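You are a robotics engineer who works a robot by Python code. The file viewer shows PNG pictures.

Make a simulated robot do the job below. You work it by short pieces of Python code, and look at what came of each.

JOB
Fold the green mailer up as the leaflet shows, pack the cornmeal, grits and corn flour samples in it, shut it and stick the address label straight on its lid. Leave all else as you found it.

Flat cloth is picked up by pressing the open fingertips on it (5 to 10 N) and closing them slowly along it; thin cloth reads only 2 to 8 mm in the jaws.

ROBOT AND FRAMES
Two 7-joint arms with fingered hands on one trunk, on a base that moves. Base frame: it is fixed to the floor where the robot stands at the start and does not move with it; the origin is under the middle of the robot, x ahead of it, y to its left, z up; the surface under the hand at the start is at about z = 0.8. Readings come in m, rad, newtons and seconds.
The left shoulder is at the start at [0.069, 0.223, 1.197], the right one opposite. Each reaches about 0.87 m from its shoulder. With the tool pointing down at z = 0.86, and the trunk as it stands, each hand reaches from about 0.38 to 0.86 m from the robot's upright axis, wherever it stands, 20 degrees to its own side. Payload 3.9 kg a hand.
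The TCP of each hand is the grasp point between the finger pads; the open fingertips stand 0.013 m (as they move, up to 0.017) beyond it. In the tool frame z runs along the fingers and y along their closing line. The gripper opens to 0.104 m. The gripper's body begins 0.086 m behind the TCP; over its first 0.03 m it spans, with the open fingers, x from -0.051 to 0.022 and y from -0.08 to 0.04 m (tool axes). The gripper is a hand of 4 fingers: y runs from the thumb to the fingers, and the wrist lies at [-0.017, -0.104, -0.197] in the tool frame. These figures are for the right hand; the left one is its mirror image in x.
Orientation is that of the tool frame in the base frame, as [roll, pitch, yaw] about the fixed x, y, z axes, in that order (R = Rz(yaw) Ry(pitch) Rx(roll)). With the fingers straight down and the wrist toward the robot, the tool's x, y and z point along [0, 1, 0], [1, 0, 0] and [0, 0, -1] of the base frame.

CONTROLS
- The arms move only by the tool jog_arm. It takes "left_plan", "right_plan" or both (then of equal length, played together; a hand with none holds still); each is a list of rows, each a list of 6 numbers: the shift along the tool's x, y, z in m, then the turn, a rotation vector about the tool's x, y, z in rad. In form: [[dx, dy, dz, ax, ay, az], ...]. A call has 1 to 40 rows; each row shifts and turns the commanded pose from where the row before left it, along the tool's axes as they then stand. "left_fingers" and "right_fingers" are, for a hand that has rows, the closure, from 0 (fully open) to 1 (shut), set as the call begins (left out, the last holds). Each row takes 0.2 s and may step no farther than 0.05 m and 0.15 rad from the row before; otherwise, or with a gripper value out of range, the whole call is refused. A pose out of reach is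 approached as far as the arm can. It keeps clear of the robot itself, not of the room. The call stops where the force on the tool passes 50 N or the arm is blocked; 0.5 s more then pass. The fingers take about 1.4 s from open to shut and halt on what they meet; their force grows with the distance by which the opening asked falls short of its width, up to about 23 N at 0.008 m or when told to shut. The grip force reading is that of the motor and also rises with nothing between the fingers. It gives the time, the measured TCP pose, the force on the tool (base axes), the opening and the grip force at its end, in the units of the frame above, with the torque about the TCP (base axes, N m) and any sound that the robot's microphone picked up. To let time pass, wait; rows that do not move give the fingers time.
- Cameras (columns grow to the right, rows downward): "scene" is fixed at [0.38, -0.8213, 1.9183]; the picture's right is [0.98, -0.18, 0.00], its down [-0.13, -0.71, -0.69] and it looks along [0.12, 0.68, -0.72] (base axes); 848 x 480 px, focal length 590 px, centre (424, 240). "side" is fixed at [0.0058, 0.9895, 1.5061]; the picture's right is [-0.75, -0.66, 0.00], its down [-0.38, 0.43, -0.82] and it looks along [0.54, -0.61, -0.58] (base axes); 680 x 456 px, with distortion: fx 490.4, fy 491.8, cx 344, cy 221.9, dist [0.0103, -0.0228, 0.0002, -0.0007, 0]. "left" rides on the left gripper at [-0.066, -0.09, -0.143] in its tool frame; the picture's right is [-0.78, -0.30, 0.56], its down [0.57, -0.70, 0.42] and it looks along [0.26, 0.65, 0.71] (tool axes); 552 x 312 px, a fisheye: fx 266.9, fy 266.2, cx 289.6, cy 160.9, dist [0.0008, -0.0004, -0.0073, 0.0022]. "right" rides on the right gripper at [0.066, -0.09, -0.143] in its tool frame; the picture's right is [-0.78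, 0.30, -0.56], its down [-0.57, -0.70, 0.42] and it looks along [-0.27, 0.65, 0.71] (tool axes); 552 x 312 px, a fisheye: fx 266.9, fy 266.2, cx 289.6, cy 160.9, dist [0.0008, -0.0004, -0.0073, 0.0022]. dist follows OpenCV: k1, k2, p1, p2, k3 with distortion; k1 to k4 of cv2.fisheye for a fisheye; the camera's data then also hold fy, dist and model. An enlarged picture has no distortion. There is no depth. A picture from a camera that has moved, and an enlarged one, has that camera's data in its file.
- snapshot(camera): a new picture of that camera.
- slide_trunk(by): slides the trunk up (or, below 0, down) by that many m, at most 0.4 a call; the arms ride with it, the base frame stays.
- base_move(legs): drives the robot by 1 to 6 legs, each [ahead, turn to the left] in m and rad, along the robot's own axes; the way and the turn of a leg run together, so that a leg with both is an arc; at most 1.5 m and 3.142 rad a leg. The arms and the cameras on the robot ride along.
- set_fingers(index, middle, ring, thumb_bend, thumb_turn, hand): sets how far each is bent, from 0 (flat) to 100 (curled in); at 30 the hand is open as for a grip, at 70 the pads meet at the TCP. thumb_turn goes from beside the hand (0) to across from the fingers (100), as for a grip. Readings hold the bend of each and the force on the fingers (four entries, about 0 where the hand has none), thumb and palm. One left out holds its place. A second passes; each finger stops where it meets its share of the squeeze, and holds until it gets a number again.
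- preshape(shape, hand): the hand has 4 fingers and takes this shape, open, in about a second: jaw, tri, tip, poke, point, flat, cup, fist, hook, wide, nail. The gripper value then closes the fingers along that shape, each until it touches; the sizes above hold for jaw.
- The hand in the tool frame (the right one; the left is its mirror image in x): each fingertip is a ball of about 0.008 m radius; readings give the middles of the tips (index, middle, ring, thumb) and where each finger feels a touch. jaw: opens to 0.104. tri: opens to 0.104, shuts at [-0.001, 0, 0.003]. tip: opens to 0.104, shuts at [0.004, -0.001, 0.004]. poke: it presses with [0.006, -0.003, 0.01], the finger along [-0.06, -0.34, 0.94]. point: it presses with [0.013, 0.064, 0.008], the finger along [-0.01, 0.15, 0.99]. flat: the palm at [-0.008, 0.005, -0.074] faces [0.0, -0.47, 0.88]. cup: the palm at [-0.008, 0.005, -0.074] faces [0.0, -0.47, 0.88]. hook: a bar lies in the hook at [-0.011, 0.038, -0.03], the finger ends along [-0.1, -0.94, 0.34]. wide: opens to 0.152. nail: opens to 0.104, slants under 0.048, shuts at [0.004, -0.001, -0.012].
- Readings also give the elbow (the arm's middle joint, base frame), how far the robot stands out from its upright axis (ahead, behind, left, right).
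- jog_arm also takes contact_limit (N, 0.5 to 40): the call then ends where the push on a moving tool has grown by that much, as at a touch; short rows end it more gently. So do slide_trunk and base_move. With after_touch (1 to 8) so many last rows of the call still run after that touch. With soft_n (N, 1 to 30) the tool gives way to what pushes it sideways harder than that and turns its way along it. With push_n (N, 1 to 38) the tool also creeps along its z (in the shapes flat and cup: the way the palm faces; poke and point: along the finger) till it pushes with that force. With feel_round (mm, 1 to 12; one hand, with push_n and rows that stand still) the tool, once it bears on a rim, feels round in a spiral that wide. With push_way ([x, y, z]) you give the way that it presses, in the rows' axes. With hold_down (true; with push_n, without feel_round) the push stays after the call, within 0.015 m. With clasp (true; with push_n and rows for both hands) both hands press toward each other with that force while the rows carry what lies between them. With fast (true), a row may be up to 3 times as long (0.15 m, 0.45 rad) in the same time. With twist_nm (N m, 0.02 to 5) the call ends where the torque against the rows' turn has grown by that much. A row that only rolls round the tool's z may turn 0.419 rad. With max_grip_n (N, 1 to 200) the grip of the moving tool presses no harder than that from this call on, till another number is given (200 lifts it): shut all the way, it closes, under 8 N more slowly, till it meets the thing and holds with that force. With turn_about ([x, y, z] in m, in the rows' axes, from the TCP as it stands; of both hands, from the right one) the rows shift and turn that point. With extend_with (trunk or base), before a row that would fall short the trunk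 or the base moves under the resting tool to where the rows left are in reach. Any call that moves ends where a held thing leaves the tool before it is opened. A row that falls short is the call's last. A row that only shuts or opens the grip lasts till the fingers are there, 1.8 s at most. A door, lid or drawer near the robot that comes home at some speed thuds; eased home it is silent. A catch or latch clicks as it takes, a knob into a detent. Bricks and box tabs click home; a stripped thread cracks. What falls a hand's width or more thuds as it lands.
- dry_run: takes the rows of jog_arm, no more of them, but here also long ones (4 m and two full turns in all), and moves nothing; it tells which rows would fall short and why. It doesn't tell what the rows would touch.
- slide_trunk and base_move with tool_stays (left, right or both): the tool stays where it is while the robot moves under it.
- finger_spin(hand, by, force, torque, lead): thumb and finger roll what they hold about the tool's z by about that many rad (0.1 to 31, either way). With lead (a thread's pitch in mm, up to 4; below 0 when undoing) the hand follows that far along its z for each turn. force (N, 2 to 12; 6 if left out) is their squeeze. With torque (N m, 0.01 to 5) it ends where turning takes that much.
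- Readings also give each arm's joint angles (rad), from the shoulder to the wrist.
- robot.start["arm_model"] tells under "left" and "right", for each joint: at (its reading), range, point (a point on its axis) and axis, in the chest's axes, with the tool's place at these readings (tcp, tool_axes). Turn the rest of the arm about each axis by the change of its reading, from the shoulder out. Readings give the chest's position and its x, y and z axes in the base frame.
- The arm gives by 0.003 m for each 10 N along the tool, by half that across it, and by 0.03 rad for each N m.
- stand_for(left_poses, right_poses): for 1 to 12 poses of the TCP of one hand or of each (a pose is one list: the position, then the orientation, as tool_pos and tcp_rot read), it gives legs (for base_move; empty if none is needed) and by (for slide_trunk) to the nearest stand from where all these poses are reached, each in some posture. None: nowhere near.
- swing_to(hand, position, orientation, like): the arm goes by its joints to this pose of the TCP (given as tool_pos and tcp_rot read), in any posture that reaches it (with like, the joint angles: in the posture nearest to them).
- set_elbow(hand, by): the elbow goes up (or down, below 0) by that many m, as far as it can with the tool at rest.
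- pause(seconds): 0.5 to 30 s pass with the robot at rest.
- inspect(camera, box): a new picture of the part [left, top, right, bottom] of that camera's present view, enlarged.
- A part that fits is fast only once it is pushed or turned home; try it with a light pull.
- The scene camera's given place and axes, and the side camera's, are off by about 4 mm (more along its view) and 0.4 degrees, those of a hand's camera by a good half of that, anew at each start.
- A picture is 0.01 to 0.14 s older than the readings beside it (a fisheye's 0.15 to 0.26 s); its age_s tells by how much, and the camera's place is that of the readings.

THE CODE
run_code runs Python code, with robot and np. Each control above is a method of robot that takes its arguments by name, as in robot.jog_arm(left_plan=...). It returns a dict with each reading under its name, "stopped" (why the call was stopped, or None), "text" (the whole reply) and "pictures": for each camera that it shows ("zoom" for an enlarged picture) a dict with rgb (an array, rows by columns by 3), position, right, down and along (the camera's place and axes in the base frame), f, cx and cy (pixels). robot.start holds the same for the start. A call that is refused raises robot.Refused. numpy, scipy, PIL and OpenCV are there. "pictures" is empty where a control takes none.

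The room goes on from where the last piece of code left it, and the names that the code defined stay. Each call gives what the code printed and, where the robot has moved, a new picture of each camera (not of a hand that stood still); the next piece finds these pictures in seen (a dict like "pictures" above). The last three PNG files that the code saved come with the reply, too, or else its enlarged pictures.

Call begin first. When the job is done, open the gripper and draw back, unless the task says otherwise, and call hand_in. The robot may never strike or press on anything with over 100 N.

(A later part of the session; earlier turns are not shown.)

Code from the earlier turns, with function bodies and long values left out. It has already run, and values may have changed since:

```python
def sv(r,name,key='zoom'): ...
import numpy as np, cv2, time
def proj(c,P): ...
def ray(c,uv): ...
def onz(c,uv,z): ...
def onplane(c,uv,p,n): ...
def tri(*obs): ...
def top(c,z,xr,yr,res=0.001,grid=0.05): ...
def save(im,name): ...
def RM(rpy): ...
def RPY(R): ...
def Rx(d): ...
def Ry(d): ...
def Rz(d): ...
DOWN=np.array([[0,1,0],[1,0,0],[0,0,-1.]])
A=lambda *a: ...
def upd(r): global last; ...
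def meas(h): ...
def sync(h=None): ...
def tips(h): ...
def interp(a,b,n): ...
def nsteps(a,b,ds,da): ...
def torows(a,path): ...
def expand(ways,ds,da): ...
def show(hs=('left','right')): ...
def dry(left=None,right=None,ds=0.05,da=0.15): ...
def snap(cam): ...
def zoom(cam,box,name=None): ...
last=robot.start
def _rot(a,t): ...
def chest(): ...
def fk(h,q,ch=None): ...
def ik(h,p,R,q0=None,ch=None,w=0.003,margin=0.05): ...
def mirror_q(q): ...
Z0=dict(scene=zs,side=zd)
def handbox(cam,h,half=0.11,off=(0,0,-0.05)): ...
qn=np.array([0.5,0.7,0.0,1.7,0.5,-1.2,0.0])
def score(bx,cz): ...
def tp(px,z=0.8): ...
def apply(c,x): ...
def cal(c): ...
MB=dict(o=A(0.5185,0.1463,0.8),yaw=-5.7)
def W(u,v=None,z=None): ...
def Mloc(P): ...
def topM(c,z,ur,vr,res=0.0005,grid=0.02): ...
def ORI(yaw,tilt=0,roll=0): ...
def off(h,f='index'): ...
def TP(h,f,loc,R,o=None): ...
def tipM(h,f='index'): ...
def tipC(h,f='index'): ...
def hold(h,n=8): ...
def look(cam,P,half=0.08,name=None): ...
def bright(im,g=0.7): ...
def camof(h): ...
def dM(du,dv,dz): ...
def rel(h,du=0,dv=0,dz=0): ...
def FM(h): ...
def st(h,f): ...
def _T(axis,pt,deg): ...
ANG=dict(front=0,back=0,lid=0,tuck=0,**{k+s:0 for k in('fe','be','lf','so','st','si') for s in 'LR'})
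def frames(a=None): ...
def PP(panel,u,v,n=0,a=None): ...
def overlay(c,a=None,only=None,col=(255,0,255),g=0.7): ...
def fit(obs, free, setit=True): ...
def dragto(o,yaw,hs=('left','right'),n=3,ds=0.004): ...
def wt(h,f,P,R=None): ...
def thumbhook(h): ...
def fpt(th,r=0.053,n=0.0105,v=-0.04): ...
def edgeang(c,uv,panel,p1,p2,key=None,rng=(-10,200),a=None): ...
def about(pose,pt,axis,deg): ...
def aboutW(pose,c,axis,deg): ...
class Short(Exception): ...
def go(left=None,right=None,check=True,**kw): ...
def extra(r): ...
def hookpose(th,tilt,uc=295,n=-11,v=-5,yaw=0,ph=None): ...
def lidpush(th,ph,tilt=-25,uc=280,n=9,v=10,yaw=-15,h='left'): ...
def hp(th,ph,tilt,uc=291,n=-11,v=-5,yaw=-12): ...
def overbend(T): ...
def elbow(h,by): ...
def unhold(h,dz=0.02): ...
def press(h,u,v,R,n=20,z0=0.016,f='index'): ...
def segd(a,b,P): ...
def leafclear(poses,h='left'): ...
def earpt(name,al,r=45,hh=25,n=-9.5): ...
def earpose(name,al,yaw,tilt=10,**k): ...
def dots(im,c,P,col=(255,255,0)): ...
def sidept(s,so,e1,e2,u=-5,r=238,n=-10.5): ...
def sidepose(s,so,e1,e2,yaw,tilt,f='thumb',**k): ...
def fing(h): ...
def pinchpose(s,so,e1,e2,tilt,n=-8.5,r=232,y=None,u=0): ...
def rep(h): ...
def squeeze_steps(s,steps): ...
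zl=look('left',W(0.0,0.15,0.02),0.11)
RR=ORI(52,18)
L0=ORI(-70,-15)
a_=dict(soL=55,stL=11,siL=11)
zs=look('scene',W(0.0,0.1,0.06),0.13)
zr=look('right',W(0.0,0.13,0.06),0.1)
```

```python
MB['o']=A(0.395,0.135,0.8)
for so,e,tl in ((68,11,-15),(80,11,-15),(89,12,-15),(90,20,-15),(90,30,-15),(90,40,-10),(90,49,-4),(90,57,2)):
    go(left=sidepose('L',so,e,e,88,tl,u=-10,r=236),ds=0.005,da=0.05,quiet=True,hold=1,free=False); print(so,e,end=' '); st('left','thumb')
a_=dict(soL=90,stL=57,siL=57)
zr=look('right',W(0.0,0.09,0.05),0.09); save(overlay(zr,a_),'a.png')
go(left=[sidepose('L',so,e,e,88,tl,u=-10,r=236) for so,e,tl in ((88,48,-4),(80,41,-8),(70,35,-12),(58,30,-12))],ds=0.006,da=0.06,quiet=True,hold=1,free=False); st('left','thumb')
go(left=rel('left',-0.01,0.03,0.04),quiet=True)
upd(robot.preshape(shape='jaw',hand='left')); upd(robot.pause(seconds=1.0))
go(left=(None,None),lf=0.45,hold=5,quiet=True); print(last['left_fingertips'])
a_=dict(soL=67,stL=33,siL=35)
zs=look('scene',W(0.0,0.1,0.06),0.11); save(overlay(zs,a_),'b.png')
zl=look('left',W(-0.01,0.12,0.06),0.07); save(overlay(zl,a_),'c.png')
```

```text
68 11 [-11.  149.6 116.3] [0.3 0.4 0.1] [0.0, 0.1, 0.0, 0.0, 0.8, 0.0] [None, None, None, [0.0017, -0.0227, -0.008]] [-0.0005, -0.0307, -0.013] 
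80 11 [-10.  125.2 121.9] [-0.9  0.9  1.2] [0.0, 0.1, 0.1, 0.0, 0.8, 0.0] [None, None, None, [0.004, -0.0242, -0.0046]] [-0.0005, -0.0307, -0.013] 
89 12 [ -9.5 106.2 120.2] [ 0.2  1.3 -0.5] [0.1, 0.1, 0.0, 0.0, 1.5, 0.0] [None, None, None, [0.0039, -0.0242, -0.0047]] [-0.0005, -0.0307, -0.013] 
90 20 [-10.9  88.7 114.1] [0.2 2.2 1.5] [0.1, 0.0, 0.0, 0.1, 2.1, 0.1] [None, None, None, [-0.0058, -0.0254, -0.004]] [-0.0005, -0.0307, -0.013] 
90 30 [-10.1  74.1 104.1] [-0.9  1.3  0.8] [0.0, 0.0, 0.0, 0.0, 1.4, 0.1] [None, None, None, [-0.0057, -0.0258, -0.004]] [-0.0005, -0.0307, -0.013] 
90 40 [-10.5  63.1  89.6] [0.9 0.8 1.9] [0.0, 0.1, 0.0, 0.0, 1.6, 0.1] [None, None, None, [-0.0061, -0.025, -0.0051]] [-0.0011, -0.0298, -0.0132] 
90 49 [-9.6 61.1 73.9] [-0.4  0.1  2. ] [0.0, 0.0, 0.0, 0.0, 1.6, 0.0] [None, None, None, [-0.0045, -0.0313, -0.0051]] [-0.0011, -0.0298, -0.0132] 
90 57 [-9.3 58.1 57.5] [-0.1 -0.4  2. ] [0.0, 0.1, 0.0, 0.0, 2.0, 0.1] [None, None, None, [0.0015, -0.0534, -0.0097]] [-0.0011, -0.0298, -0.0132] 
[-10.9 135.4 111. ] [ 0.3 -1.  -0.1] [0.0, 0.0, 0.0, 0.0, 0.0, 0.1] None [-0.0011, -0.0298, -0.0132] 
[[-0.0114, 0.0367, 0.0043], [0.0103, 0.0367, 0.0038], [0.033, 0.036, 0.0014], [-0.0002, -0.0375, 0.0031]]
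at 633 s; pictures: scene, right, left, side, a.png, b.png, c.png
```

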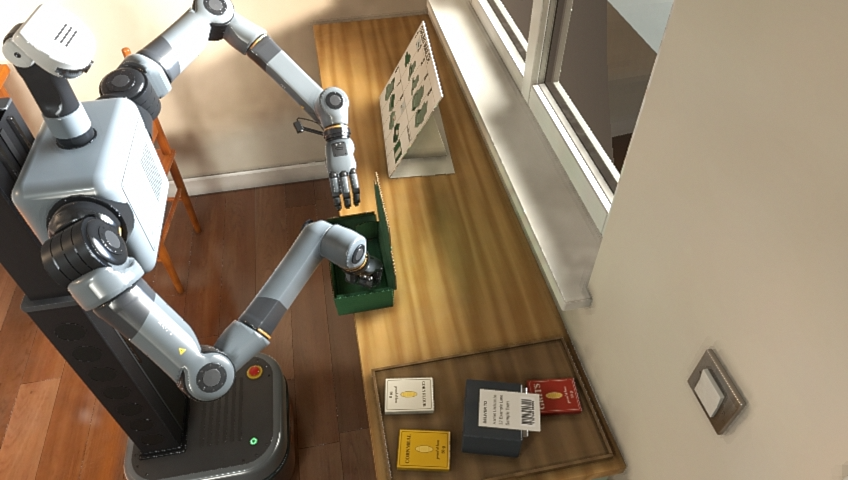

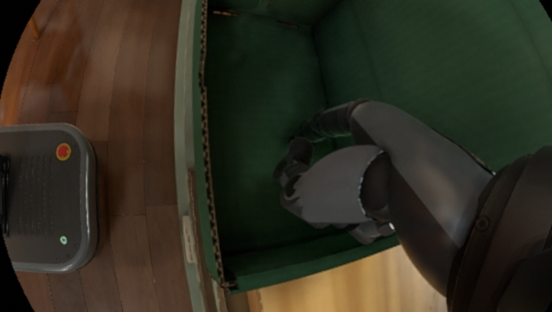

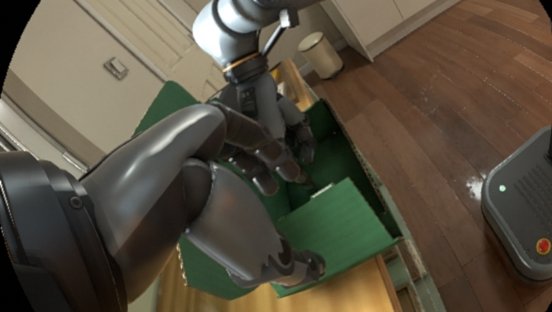

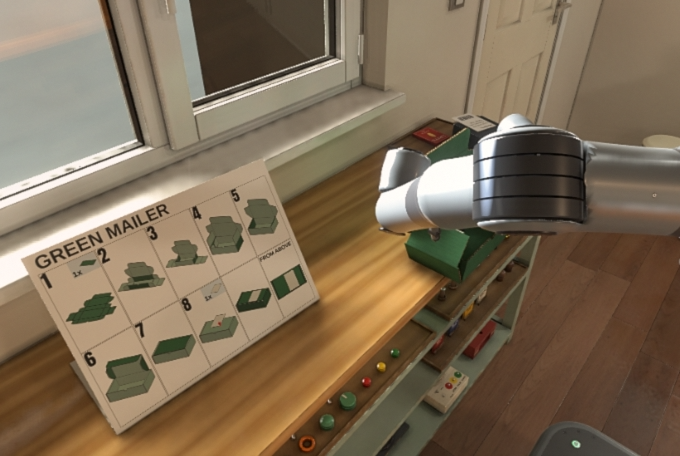

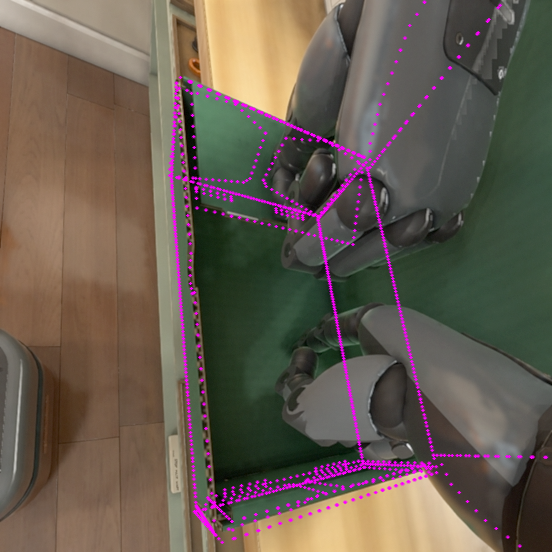

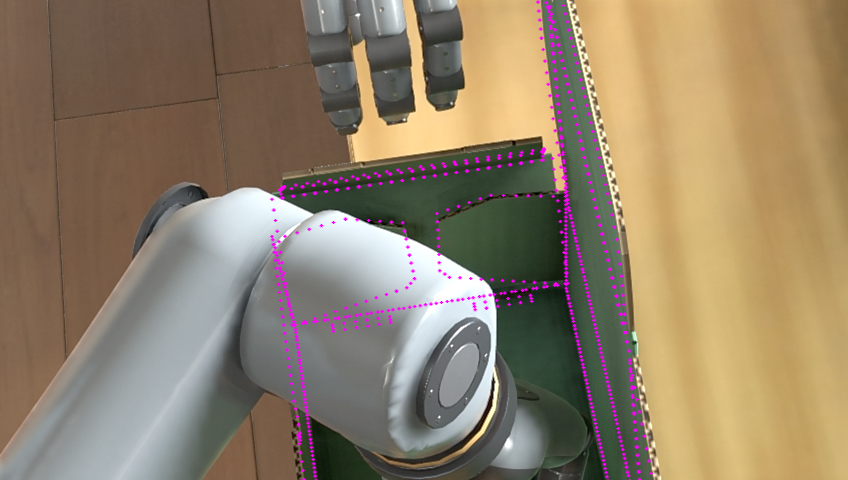

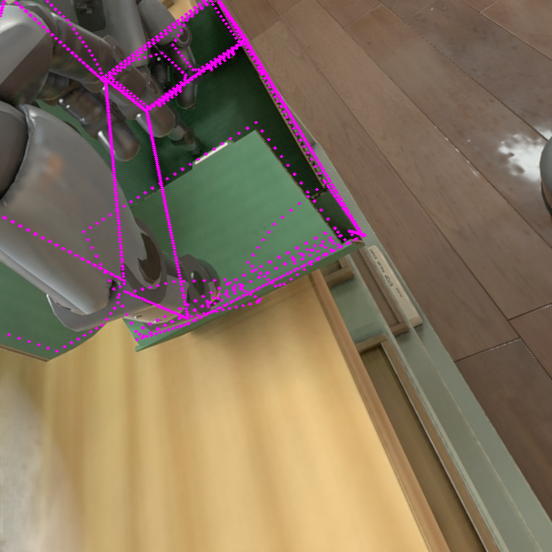

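```python
MB['o']=A(0.396,0.136,0.8); MB['yaw']=0.8
go(left=[pinchpose('L',64,33,33,-15,n=-30),pinchpose('L',64,33,33,-15,n=-13)],ds=0.01); rep('left')
for so,e,tl in ((76,37,-15),(88,42,-15),(90,48,-13),(90,56,-8),(90,65,0)):
    go(left=pinchpose('L',so,e,e,tl),ds=0.005,da=0.05,quiet=True,hold=1,free=False); print(so,e,end=' '); rep('left')
go(left=(None,None),lf=0.58,hold=2,quiet=True,free=False); rep('left')
squeeze_steps('L',[(0.65,0.039,0),(0.72,0.032,2),(0.79,0.028,4)])
zr=look('right',W(0.0,0.10,0.03),0.08); save(bright(zr['rgb']),'a.png')
```

```text
left p [0.384  0.2958 0.903 ] err mm [ 1.2  0.4 -0.4] 0.2deg F [0.3, -1.0, -0.2] ff [0.0, 0.1, 0.0, 0.1, 0.1, 0.0] gap 0.057
mid [  0.7 123.6 108.8] thumb [-10.1 195.4  90.3] [ 0.3 -1.  -0.2] [0.0, 0.1, 0.0, 0.1, 0.1, 0.0] 0.057 
76 37 mid [-1.2 91.7 99.9] thumb [-12.  163.5  81.4] [-0.5  0.7  0.9] [0.5, 0.0, 0.0, 0.0, 0.0, 0.1] 0.057 
88 42 mid [-0.4 69.5 84.4] thumb [-11.9 140.5  66. ] [-0.5  0.3  1.3] [0.0, 0.7, 0.1, 0.1, 0.0, 0.0] 0.0571 
90 48 mid [-0.9 63.3 72.1] thumb [-11.3 135.8  55.5] [ 0.2 -0.6  1. ] [0.1, 0.9, 0.0, 0.0, 0.1, 0.0] 0.0573 
90 56 mid [-0.2 63.8 60.1] thumb [-10.5 137.5  50.1] [ 0.9 -1.1  1.8] [0.0, 1.2, 0.0, 0.0, 0.1, 0.1] 0.0572 
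90 65 mid [-1.1 68.5 45. ] thumb [-11.2 142.9  45.2] [ 0.2 -0.8  2. ] [0.1, 1.5, 0.1, 0.0, 0.1, 0.0] 0.0572 
mid [-0.8 75.3 43.7] thumb [-10.8 135.8  45.7] [ 0.4 -2.   0.9] [0.2, 2.0, 0.0, 0.1, 0.0, 0.0] 0.0422 
0.65 mid [ 0.4 74.2 38.2] thumb [-10.9 125.8  38. ] [-0.4  4.4 -0.1] [2.0, 0.1, 0.2, 0.0, 6.8, 0.1] 0.0353 
0.72 mid [-0.1 82.  30.3] thumb [-11.  125.3  32.9] [-0.8  2.2  1.4] [1.8, 0.1, 0.3, 0.1, 5.5, 0.0] 0.029 
0.79 mid [-0.2 88.6 25.4] thumb [-12.3 126.8  27.9] [-0.8  3.5  2.1] [2.7, 0.4, 0.0, 0.1, 5.9, 0.1] 0.0219
at 651 s; pictures: scene, left, side, a.png
```

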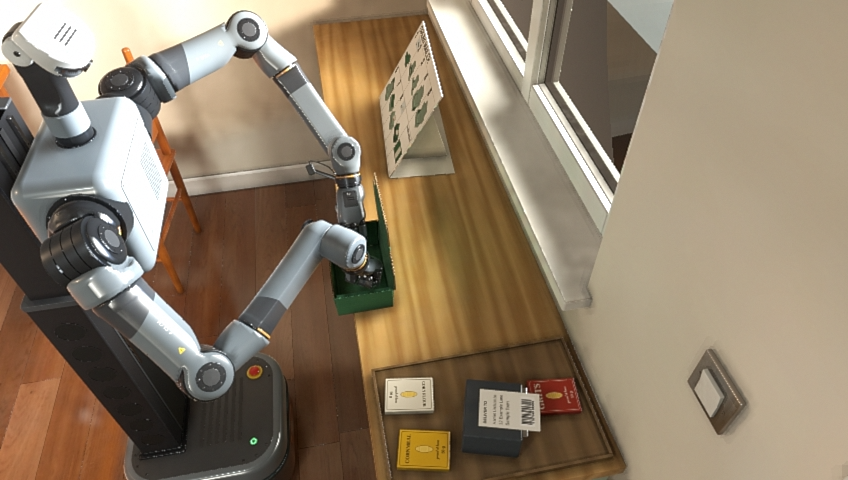

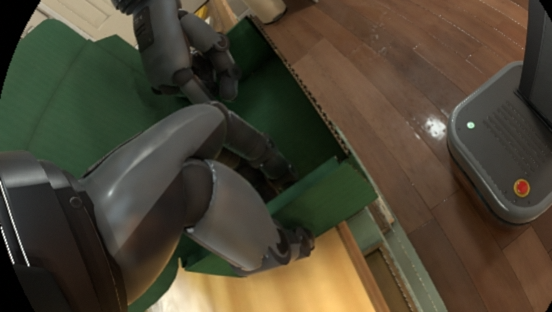

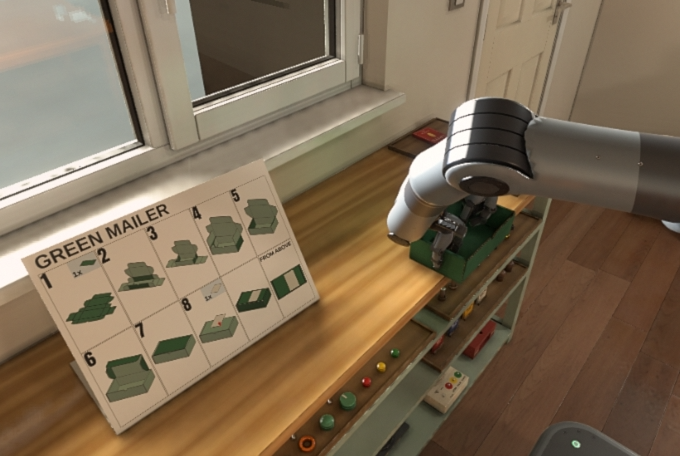

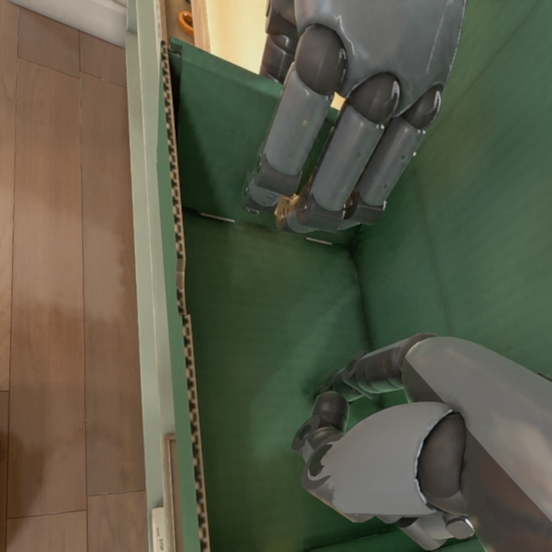

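```python
squeeze_steps('L',[(0.85,0.026,5),(0.90,0.025,5),(0.95,0.024,5)])
go(left=(None,None),lf=1.0,hold=3,quiet=True,free=False,check=False); rep('left')
zr=look('right',W(0.0,0.10,0.02),0.07); save(bright(zr['rgb']),'a.png')
```

```text
0.85 mid [ 1.  90.7 25.2] thumb [-11.  126.5  29. ] [-0.  -0.1  3.8] [9.8, 3.3, 1.6, 0.1, 14.5, 0.0] 0.02 
0.9 mid [-0.5 94.6 24.8] thumb [-10.8 125.7  28.9] [-0.8 -1.5  5.2] [11.8, 4.1, 2.9, 0.0, 18.1, 0.1] 0.0176 
0.95 mid [ -0.9 100.4  24.3] thumb [-13.  123.2  26.6] [-1.7  3.3  4. ] [8.5, 2.6, 1.6, 0.0, 15.8, 0.1] 0.0143 
mid [ -0.4 105.1  26. ] thumb [-12.1 125.2  28.1] [-0.2  4.1  3.9] [9.0, 2.2, 2.5, 0.0, 17.9, 0.0] 0.0116
at 659 s; pictures: scene, right, left, side, a.png
```

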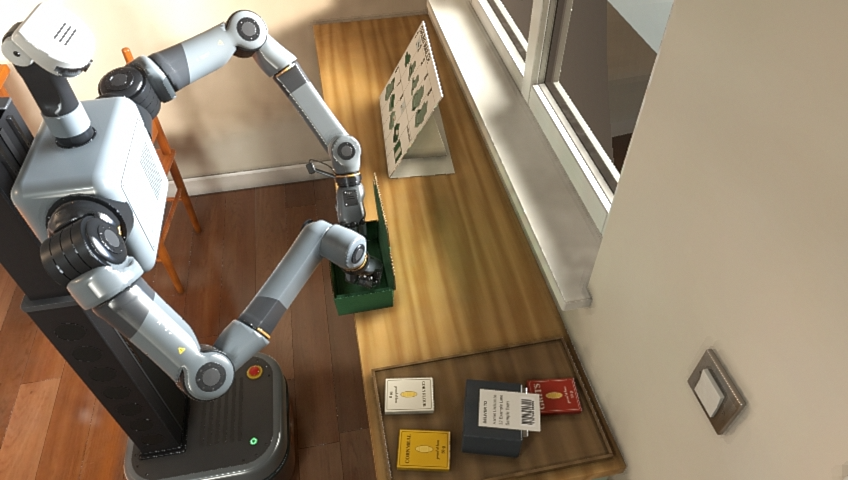

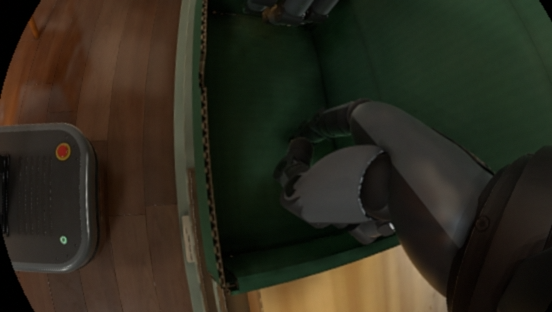

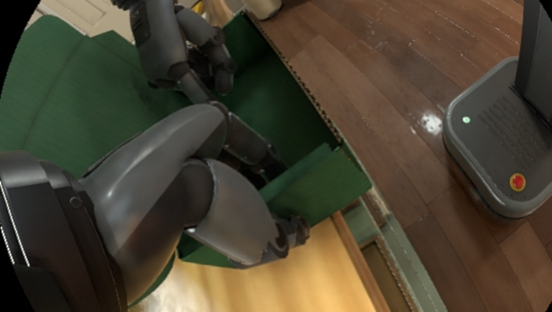

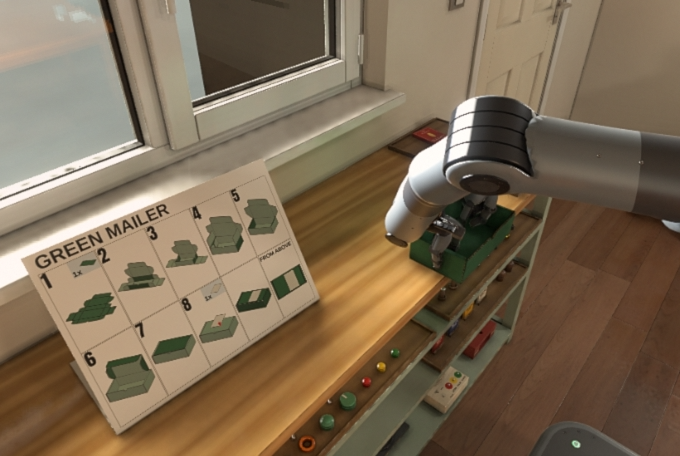

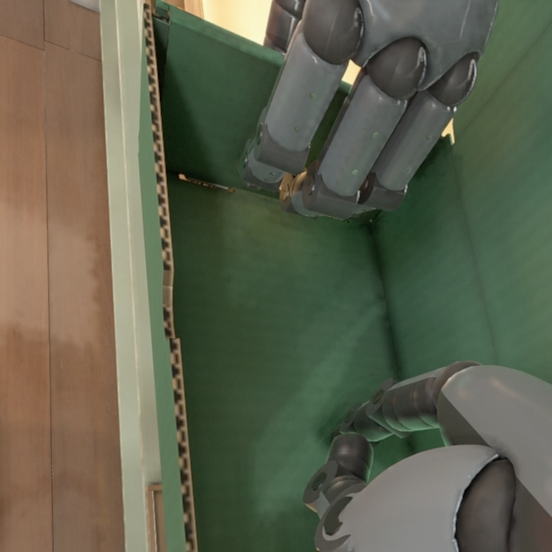

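```python
go(left=rel('left',0,0.002,0.001),quiet=True,free=False); print(extra(last))
for c in (0.85,0.7):
    go(left=(None,None),lf=c,hold=3,quiet=True,free=False,check=False); rep('left')
go(left=rel('left',0,0,0.085),quiet=True,ds=0.015); print(extra(last))
zr=look('right',W(0.0,0.10,0.02),0.07); save(bright(zr['rgb']),'a.png')
```

```text
mid [ -0.1 104.2  23.3] thumb [-11.6 128.5  26.3] [-0.  -1.  -0.8] [0.3, 0.5, 0.0, 0.1, 0.2, 0.0] 0.0172 heard: click, click
mid [-0.6 92.2 20.3] thumb [-10.3 139.8  25.4] [ 0.3 -0.4  0.9] [0.0, 0.0, 0.0, 0.0, 0.0, 0.0] 0.0294
at 665 s; pictures: scene, left, side, a.png
```

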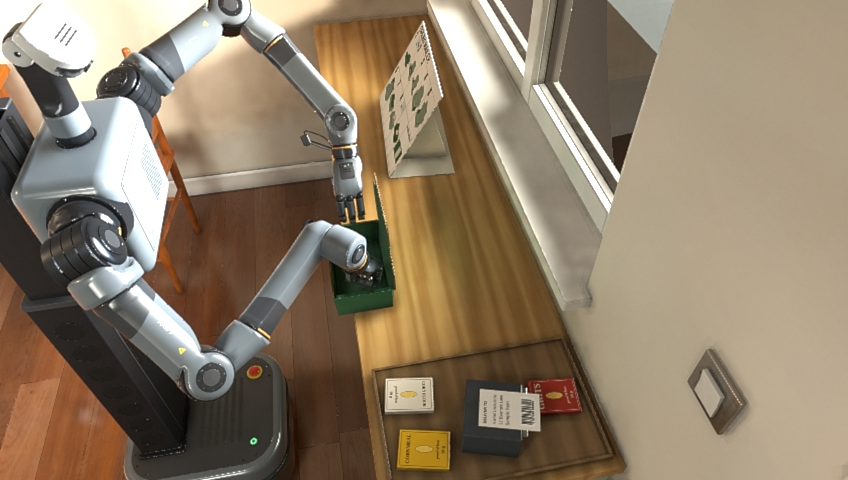

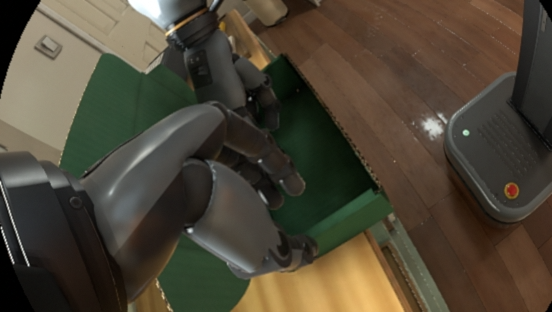

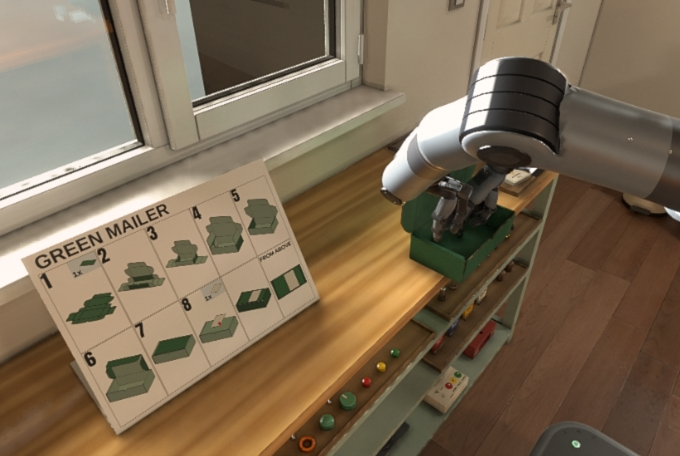

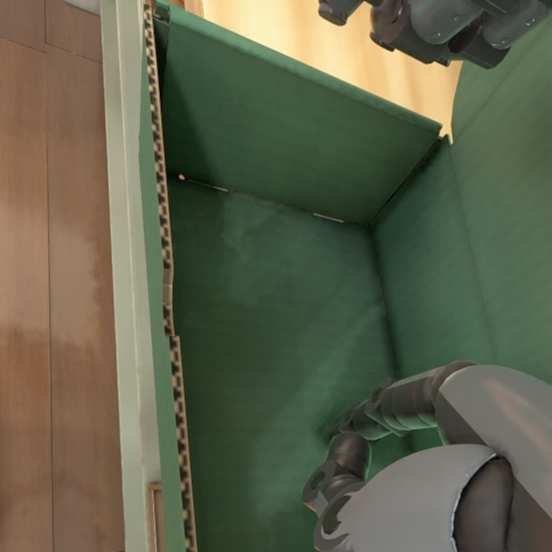

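```python
ANG.update(soL=90,stL=90,siL=90,feL=90,beL=90,front=87,back=87,lid=3)
go(left=(W(-0.08,0.2,0.14),ORI(-45,0)),quiet=True)
upd(robot.preshape(shape='point',hand='left'))
unhold('right',0.03)
go(right=[rel('right',-0.008,0,0.065),TP('right','index',(-0.06,-0.08,0.11),ORI(45,5))],quiet=True)
RL=ORI(-35,-5); RR=ORI(35,-5)
go(left=[TP('left','index',(-0.088,0.09,0.10),RL),TP('left','index',(-0.085,0.09,0.022),RL)],right=[TP('right','index',(-0.088,-0.09,0.10),RR),TP('right','index',(-0.085,-0.09,0.022),RR)],ds=0.02)
go(left=wt('left','index',(0.395,0.226,0.822)),right=wt('right','index',(0.395,0.046,0.822)),ds=0.005,hold=2,free=False)
MB['o']=A(0.469,0.136,0.8); MB['yaw']=0
go(left=rel('left',-0.02,0,0.02),right=rel('right',-0.02,0,0.02),quiet=True)
zs=look('scene',W(0.02,0.0,0.06),0.18); save(overlay(zs),'a.png')
```

```text
left p [0.2663 0.2706 0.8173] err mm [ 1.  -0.6  0.7] 0.4deg F [-0.3, 0.9, -0.3] ff [0.1, 0.1, 0.0, 0.0, 0.0, 0.0] gap 0.0959
  right p [ 0.2692 -0.001   0.8167] err mm [-0.4 -0.  -0.3] 0.3deg F [-0.4, 0.7, -0.9] ff [0.0, 0.0, 0.1, 0.0, 0.0, 0.0] gap 0.0961
  left p [0.351  0.2731 0.8152] err mm [ 0.5  0.7 -1.5] 0.2deg F [-1.0, 0.3, 0.0] ff [0.2, 0.0, 0.0, 0.0, 0.0, 0.0] gap 0.0959
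  right p [0.353  0.0007 0.8174] err mm [0.6 0.5 0.3] 0.2deg F [1.2, 0.6, 0.2] ff [0.3, 0.0, 0.1, 0.0, 0.0, 0.1] gap 0.0961
at 686 s; pictures: scene, right, left, side, a.png
```

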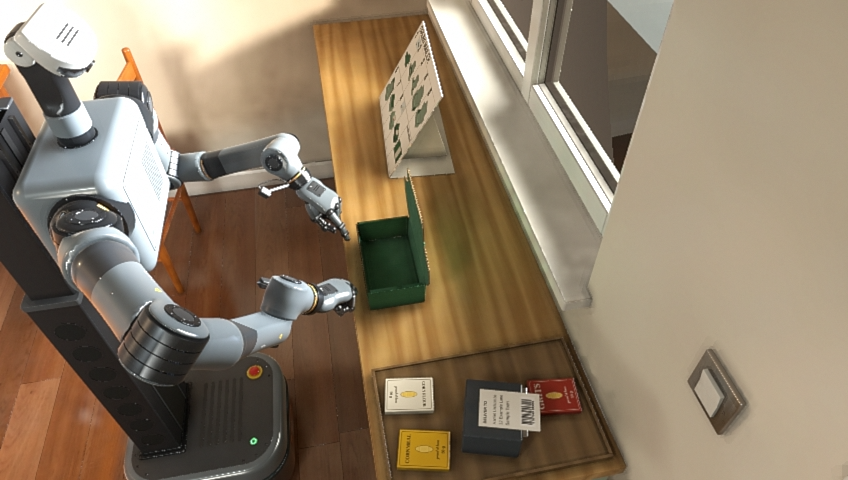

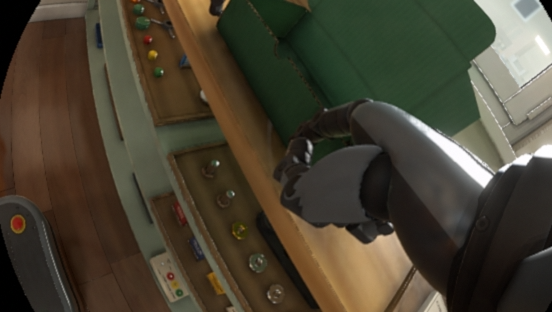

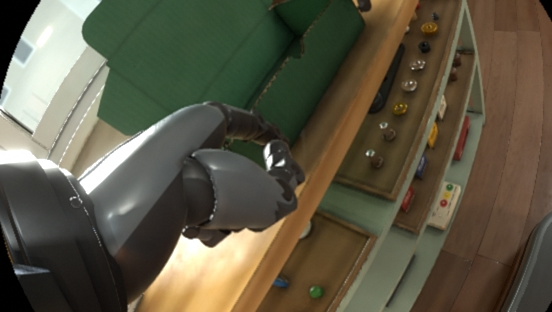

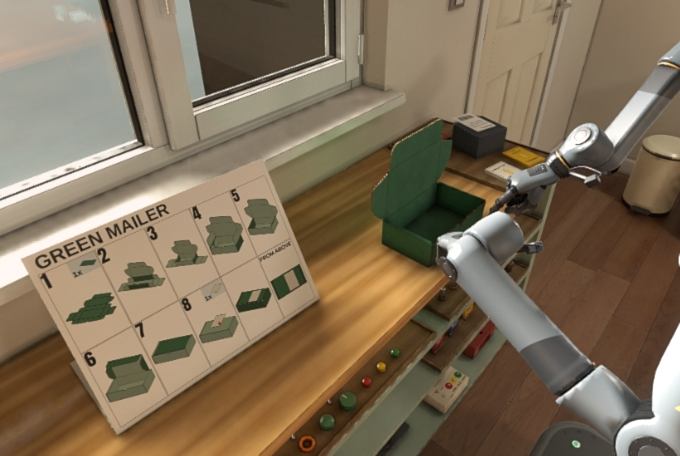

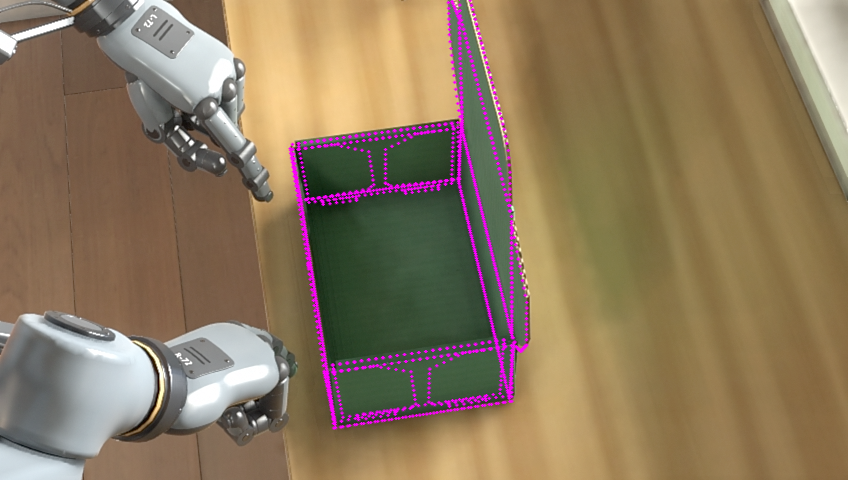

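```python
go(left=(A(0.33,0.36,0.98),Rz(-30)@DOWN),right=(A(0.36,-0.12,0.97),Rz(10)@DOWN),quiet=True)
zt=look('scene',A(0.47,-0.27,0.82),0.1); save(bright(zt['rgb'],0.85),'a.png')
zd=look('side',A(0.47,-0.27,0.82),0.1); save(bright(zd['rgb'],0.85),'b.png')
zr=look('right',A(0.47,-0.27,0.82),0.1); save(bright(zr['rgb'],0.85),'c.png')
```

```text
at 688 s; pictures: scene, right, left, side, a.png, b.png, c.png
```

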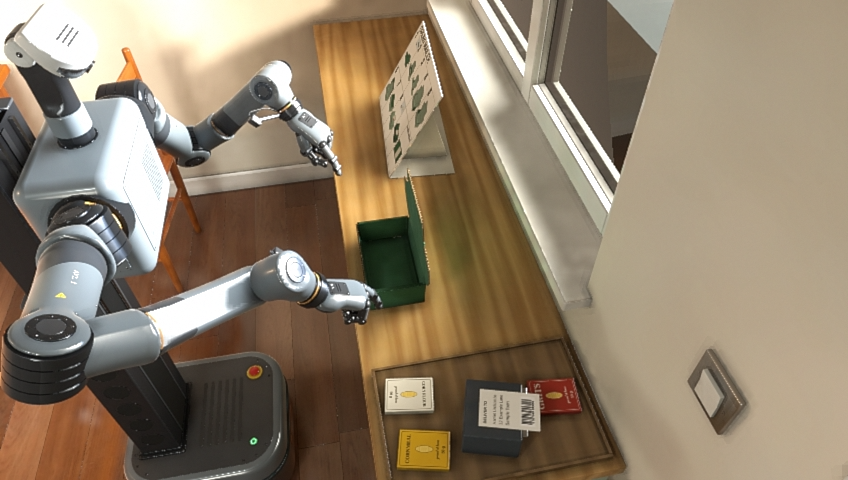

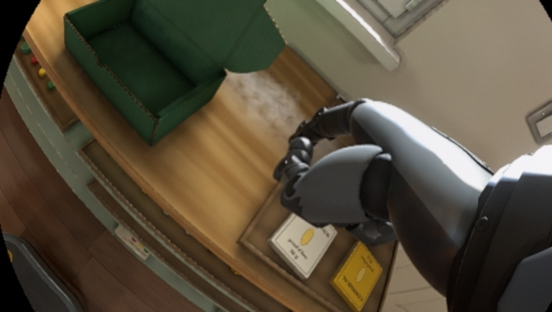

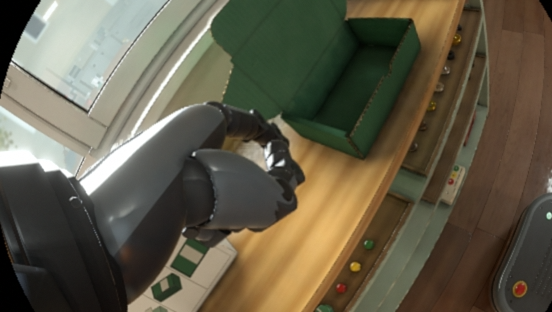

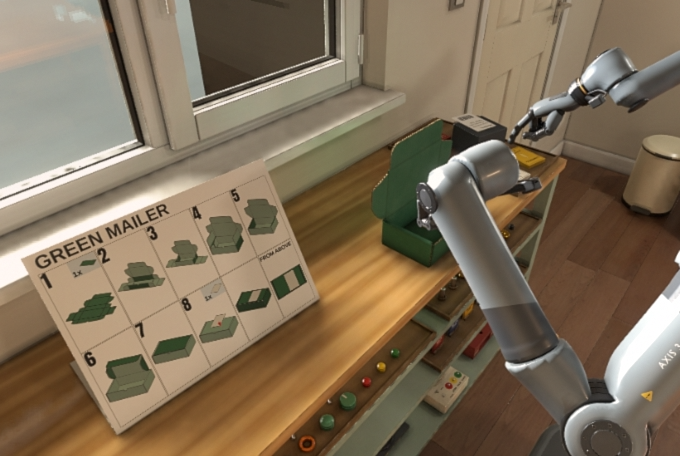

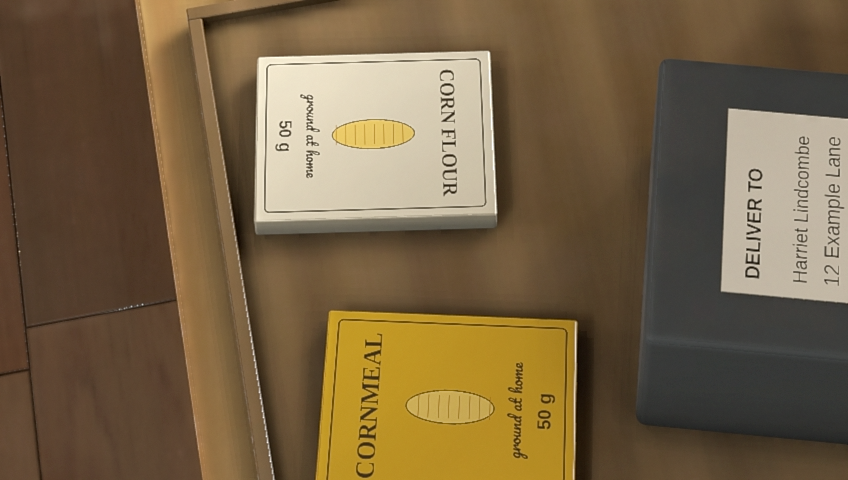

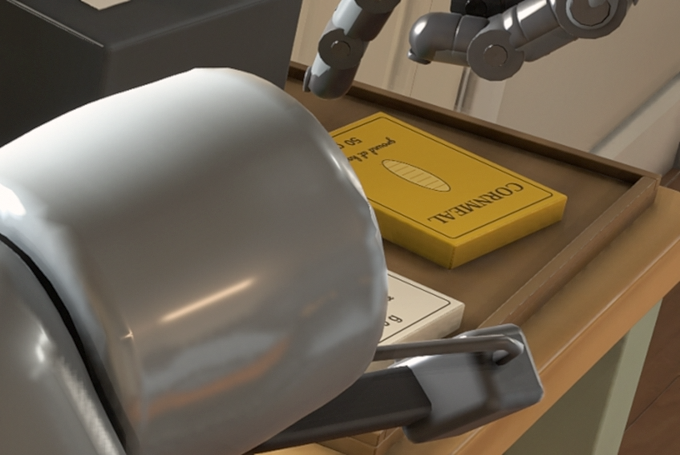

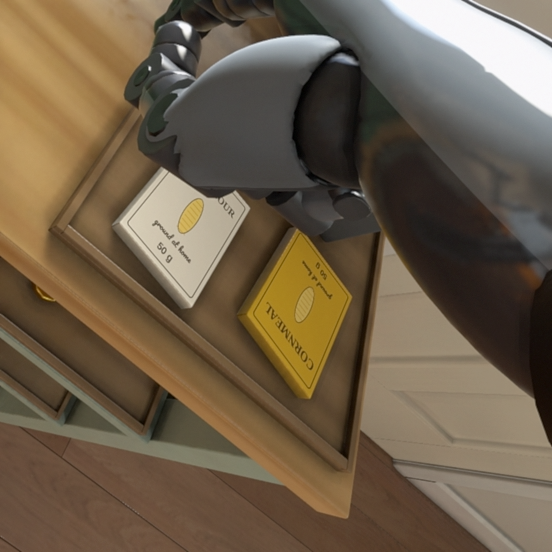

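```python
print('CM front-left top',tri((zt,(330,311)),(zd,(455,247)),(zr,(252,313))))
print('CM back-left top',tri((zt,(577,321)),(zr,(297,229))))
print('CM front-right top',tri((zd,(567,196)),(zr,(312,393))))
print('CM back-right top',tri((zd,(383,112)),(zr,(352,293))))
print('CM front-left bottom',tri((zd,(451,269)),(zr,(238,315))))
print('CF front-right top',tri((zt,(255,222)),(zd,(464,304)),(zr,(193,303))))
print('CF front-left top',tri((zt,(258,57)),(zr,(122,221))))
print('CF back-right top',tri((zt,(496,214)),(zr,(249,211))))
print('tray corner top',tri((zt,(189,10)),(zr,(52,229))))
save(cv2.resize(bright(Z0['tray_side']['rgb'],0.8),None,fx=1.5,fy=1.5,interpolation=cv2.INTER_CUBIC),'a.png'); save(bright(Z0['tray']['rgb'],0.8),'b.png')
```

```text
CM front-left top (array([ 0.4294, -0.2927,  0.8196]), [0.0011088616068453923, 0.003157208296087097, 0.0038464403041353666])
CM back-left top (array([ 0.5227, -0.3143,  0.8181]), [0.0008024300639912083, 0.0008024300639913189])
CM front-right top (array([ 0.4136, -0.3634,  0.8196]), [0.0035459838919087105, 0.0035459838919086])
CM back-right top (array([ 0.5031, -0.3783,  0.8242]), [0.0028867673001071272, 0.002886767300107149])
CM front-left bottom (array([ 0.4297, -0.2937,  0.8069]), [0.0021912840401822568, 0.002191284040182377])
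CF front-right top (array([ 0.4061, -0.2484,  0.8189]), [0.001611250950309704, 0.00218430311023094, 0.003657768471276698])
CF front-left top (array([ 0.4175, -0.176 ,  0.8226]), [0.001495359350104836, 0.0014953593501046125])
CF back-right top (array([ 0.5004, -0.2641,  0.8193]), [0.0004898127600600348, 0.0004898127600600478])
tray corner top (array([ 0.3902, -0.1425,  0.8113]), [0.00048417308303759857, 0.000484173083037645])
at 688 s; pictures: a.png, b.png
```

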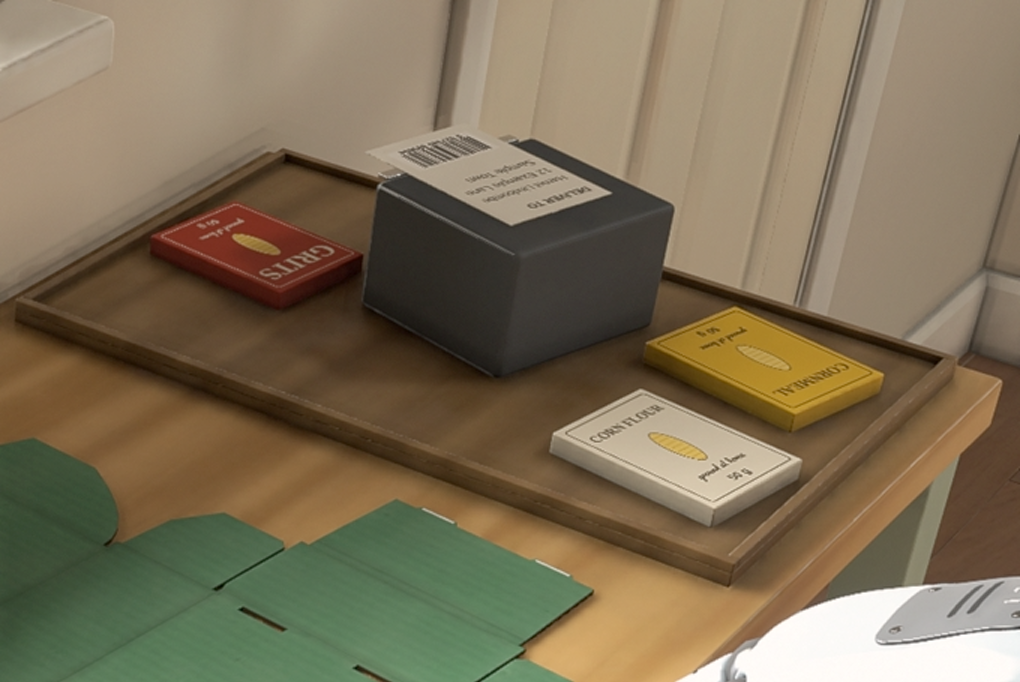

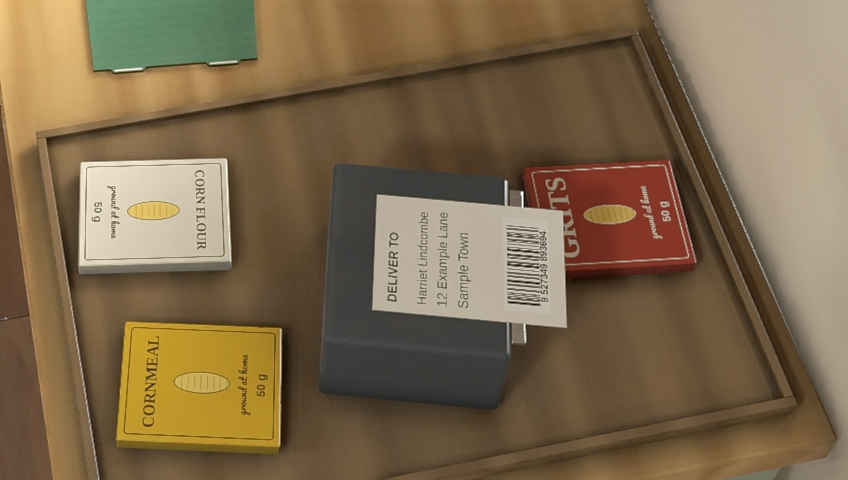

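```python
ct=cal(Z0['tray']); cs=cal(Z0['tray_side'])
def T2(a,b):
    p,e=tri((ct,a),(cs,(b[0]/1.5,b[1]/1.5))); return p,round(e[0],4)
items={'flour':[((80,162),(713,508)),((228,158),(552,433)),((231,261),(641,390)),((79,266),(802,459))],
 'meal':[((125,322),(793,413)),((282,329),(645,342)),((280,446),(733,307)),((116,440),(884,374))],
 'grits':[((524,168),(283,291)),((673,160),(151,236)),((696,263),(236,203))],
 'label':[((377,195),(511,224)),((564,211),(365,152)),((566,327),(467,124)),((372,310),(613,194))],
 'disp':[((335,166),(517,252)),((508,179),(378,183))]}
for k,L in items.items():
    print(k)
    for a,b in L: print('  ',*T2(a,b))
ITEM={}
for k,px in (('flour',[(80,162),(228,158),(231,261),(79,266)]),('meal',[(125,322),(282,329),(280,446),(116,440)]),('grits',[(524,168),(673,160),(696,263)])):
    P=np.array([onz(ct,p,0.819) for p in px]); c=(P[0]+P[2])/2; d=P[1]-P[0]; e=P[2]-P[1]
    ITEM[k]=(c,np.degrees(np.arctan2(d[1],d[0]))); print(k,c,'len',np.linalg.norm(d),'wid',np.linalg.norm(e),'yaw',ITEM[k][1],np.degrees(np.arctan2(e[1],e[0]))+90)
```

```text
flour
   [ 0.4162 -0.1739  0.8181] 0.0004
   [ 0.5132 -0.1897  0.8181] 0.0006
   [ 0.5005 -0.2632  0.8176] 0.0007
   [ 0.4045 -0.2486  0.8182] 0.0002
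meal
   [ 0.428  -0.2913  0.818 ] 0.0003
   [ 0.5234 -0.3142  0.8179] 0.0001
   [ 0.5064 -0.3859  0.8176] 0.0002
   [ 0.4106 -0.3643  0.8179] 0.0002
grits
   [ 0.705  -0.2347  0.8195] 0.001
   [ 0.8044 -0.2473  0.8184] 0.0017
   [ 0.793  -0.3202  0.8173] 0.0014
label
   [ 0.5915 -0.2694  0.8827] 0.0003
   [ 0.7015 -0.3015  0.8821] 0.0011
   [ 0.6784 -0.3742  0.8822] 0.0014
   [ 0.5696 -0.3421  0.8818] 0.0006
disp
   [ 0.5721 -0.2434  0.8812] 0.001
   [ 0.6751 -0.2728  0.8805] 0.0006
flour [ 0.4584 -0.2191  0.819 ] len 0.0990721296427652 wid 0.07471293493059945 yaw -8.942535619000465 -9.723001504125563
meal [ 0.4671 -0.3392  0.819 ] len 0.09837469974250262 wid 0.0737489339256488 yaw -13.371266683587875 -13.27901467594468
grits [ 0.75   -0.2771  0.819 ] len 0.10053594876363775 wid 0.07455763610616568 yaw -7.257182132458319 -9.350602931466454
at 688 s; pictures: none, as the robot has not moved
```

```python
def G(yaw,tilt=0,roll=0): return Rz(yaw)@DOWN@Rx(tilt)@Ry(roll)
print(G(90,0,15)[:,2],G(90,0,-15)[:,2])
poses={'flour':(A(0.458,-0.219,0.817),G(80.6)),'meal':(A(0.467,-0.339,0.817),G(76.7)),'grits':(A(0.75,-0.277,0.817),G(81.5)),'grits_up':(A(0.75,-0.26,0.90),G(81.5)),'box':(A(0.475,0.136,0.817),G(90)),'boxup':(A(0.475,0.136,0.92),G(90))}
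def bestik(h,p,R,ch,seeds=None,margin=0.08):
    best=None
    for q0 in (seeds or [qn,np.array([0.9,0.9,-0.3,1.0,1.2,-1.4,-1.0]),np.array([0.5,1.4,-0.8,1.6,1.2,-0.9,0.0])]):
        q,e=ik(h,p,R,q0,ch,margin=margin)
        if best is None or e<best[1]: best=(q,e)
        if e<1e-3: break
    return best
for bx,by,cz in [(0.04,-0.08,1.197),(0.04,-0.08,1.10),(0.06,-0.12,1.10),(0.06,-0.12,1.05),(0.06,0.0,1.08)]:
    ch=(A(bx,by,cz),np.eye(3)); print(bx,by,cz,{k:round(bestik('right',*v,ch)[1],3) for k,v in poses.items()})
r=robot.stand_for(right_poses=[[*map(float,p),*map(float,RPY(R))] for p,R in poses.values()]); print(r['text'])
```

```text
[-0.2588  0.     -0.9659] [ 0.2588 -0.     -0.9659]
0.04 -0.08 1.197 {'flour': 0.0, 'meal': 0.0, 'grits': 0.011, 'grits_up': 0.0, 'box': 0.0, 'boxup': 0.0}
0.04 -0.08 1.1 {'flour': 0.0, 'meal': 0.0, 'grits': 0.0, 'grits_up': 0.0, 'box': 0.0, 'boxup': 0.0}
0.06 -0.12 1.1 {'flour': 0.0, 'meal': 0.0, 'grits': 0.0, 'grits_up': 0.0, 'box': 0.0, 'boxup': 0.0}
0.06 -0.12 1.05 {'flour': 0.0, 'meal': 0.0, 'grits': 0.0, 'grits_up': 0.0, 'box': 0.0, 'boxup': 0.0}
0.06 0.0 1.08 {'flour': 0.0, 'meal': 0.0, 'grits': 0.0, 'grits_up': 0.0, 'box': 0.0, 'boxup': 0.0}
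legs: [[0.0, -0.785], [0.3182, 0.0], [0.0, 0.785]]
by: -0.1
at 688 s; pictures: scene, side
```

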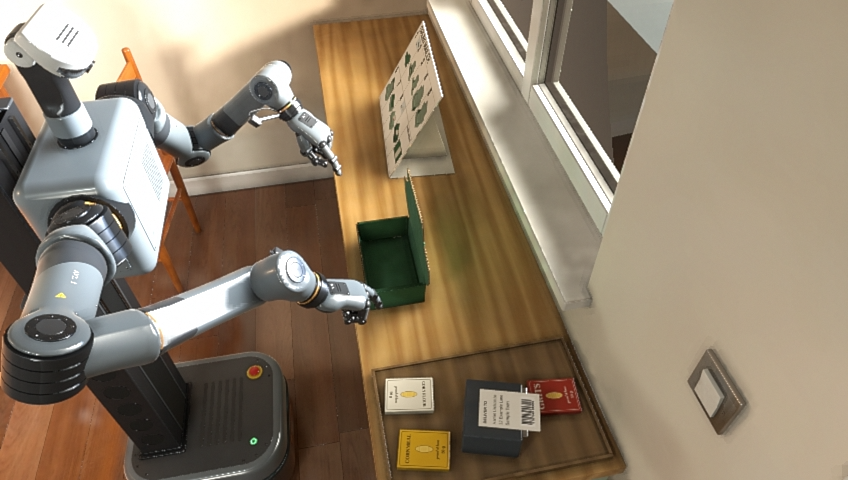

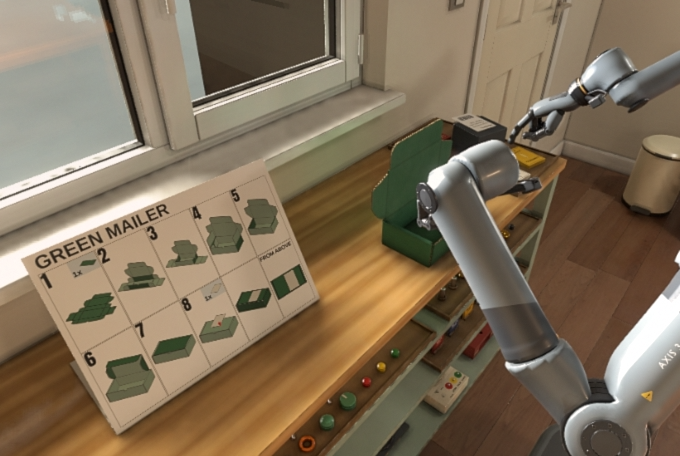

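```python
go(left=(A(0.24,0.47,1.03),Rz(-5)@DOWN),right=(A(0.30,-0.17,1.03),Rz(20)@DOWN))
upd(robot.preshape(shape='jaw',hand='right'))
r=upd(robot.base_move(legs=[[0,-1.26],[0.235,0],[0,1.263]])); print(extra(r),r['robot x, y, heading'],r['stopped']); sync()
x,y,th=r['robot x, y, heading']
r=upd(robot.base_move(legs=[[0.035-x,-th]])); print(extra(r),r['robot x, y, heading'],r['stopped']); sync(); show()
```

```text
left p [0.2405 0.4712 1.0301] err mm [0.5 1.2 0.1] 0.6deg F [-0.1, 1.0, 0.2] ff [0.0, 0.0, 0.0, 0.0, 0.0, 0.0] gap 0.0959
  right p [ 0.3008 -0.1694  1.0297] err mm [ 0.8  0.6 -0.3] 0.3deg F [0.2, -0.6, -0.4] ff [0.0, 0.0, 0.2, 0.0, 0.0, 0.0] gap 0.0961
 [-0.0529, -0.0795, -0.012] None
 [0.0343, -0.08, 0.005] None
  left p [0.3962 0.248  1.0284] err mm [0. 0. 0.] 0.0deg F [-0.2, 0.2, 0.1] ff [0.1, 0.1, 0.0, 0.0, 0.0, 0.0] gap 0.0959
  right p [ 0.4608 -0.391   1.031 ] err mm [0. 0. 0.] 0.0deg F [-0.2, 0.3, -1.0] ff [0.0, 0.0, 0.0, 0.0, 0.0, 0.0] gap 0.1005
at 703 s; pictures: scene, right, left, side
```

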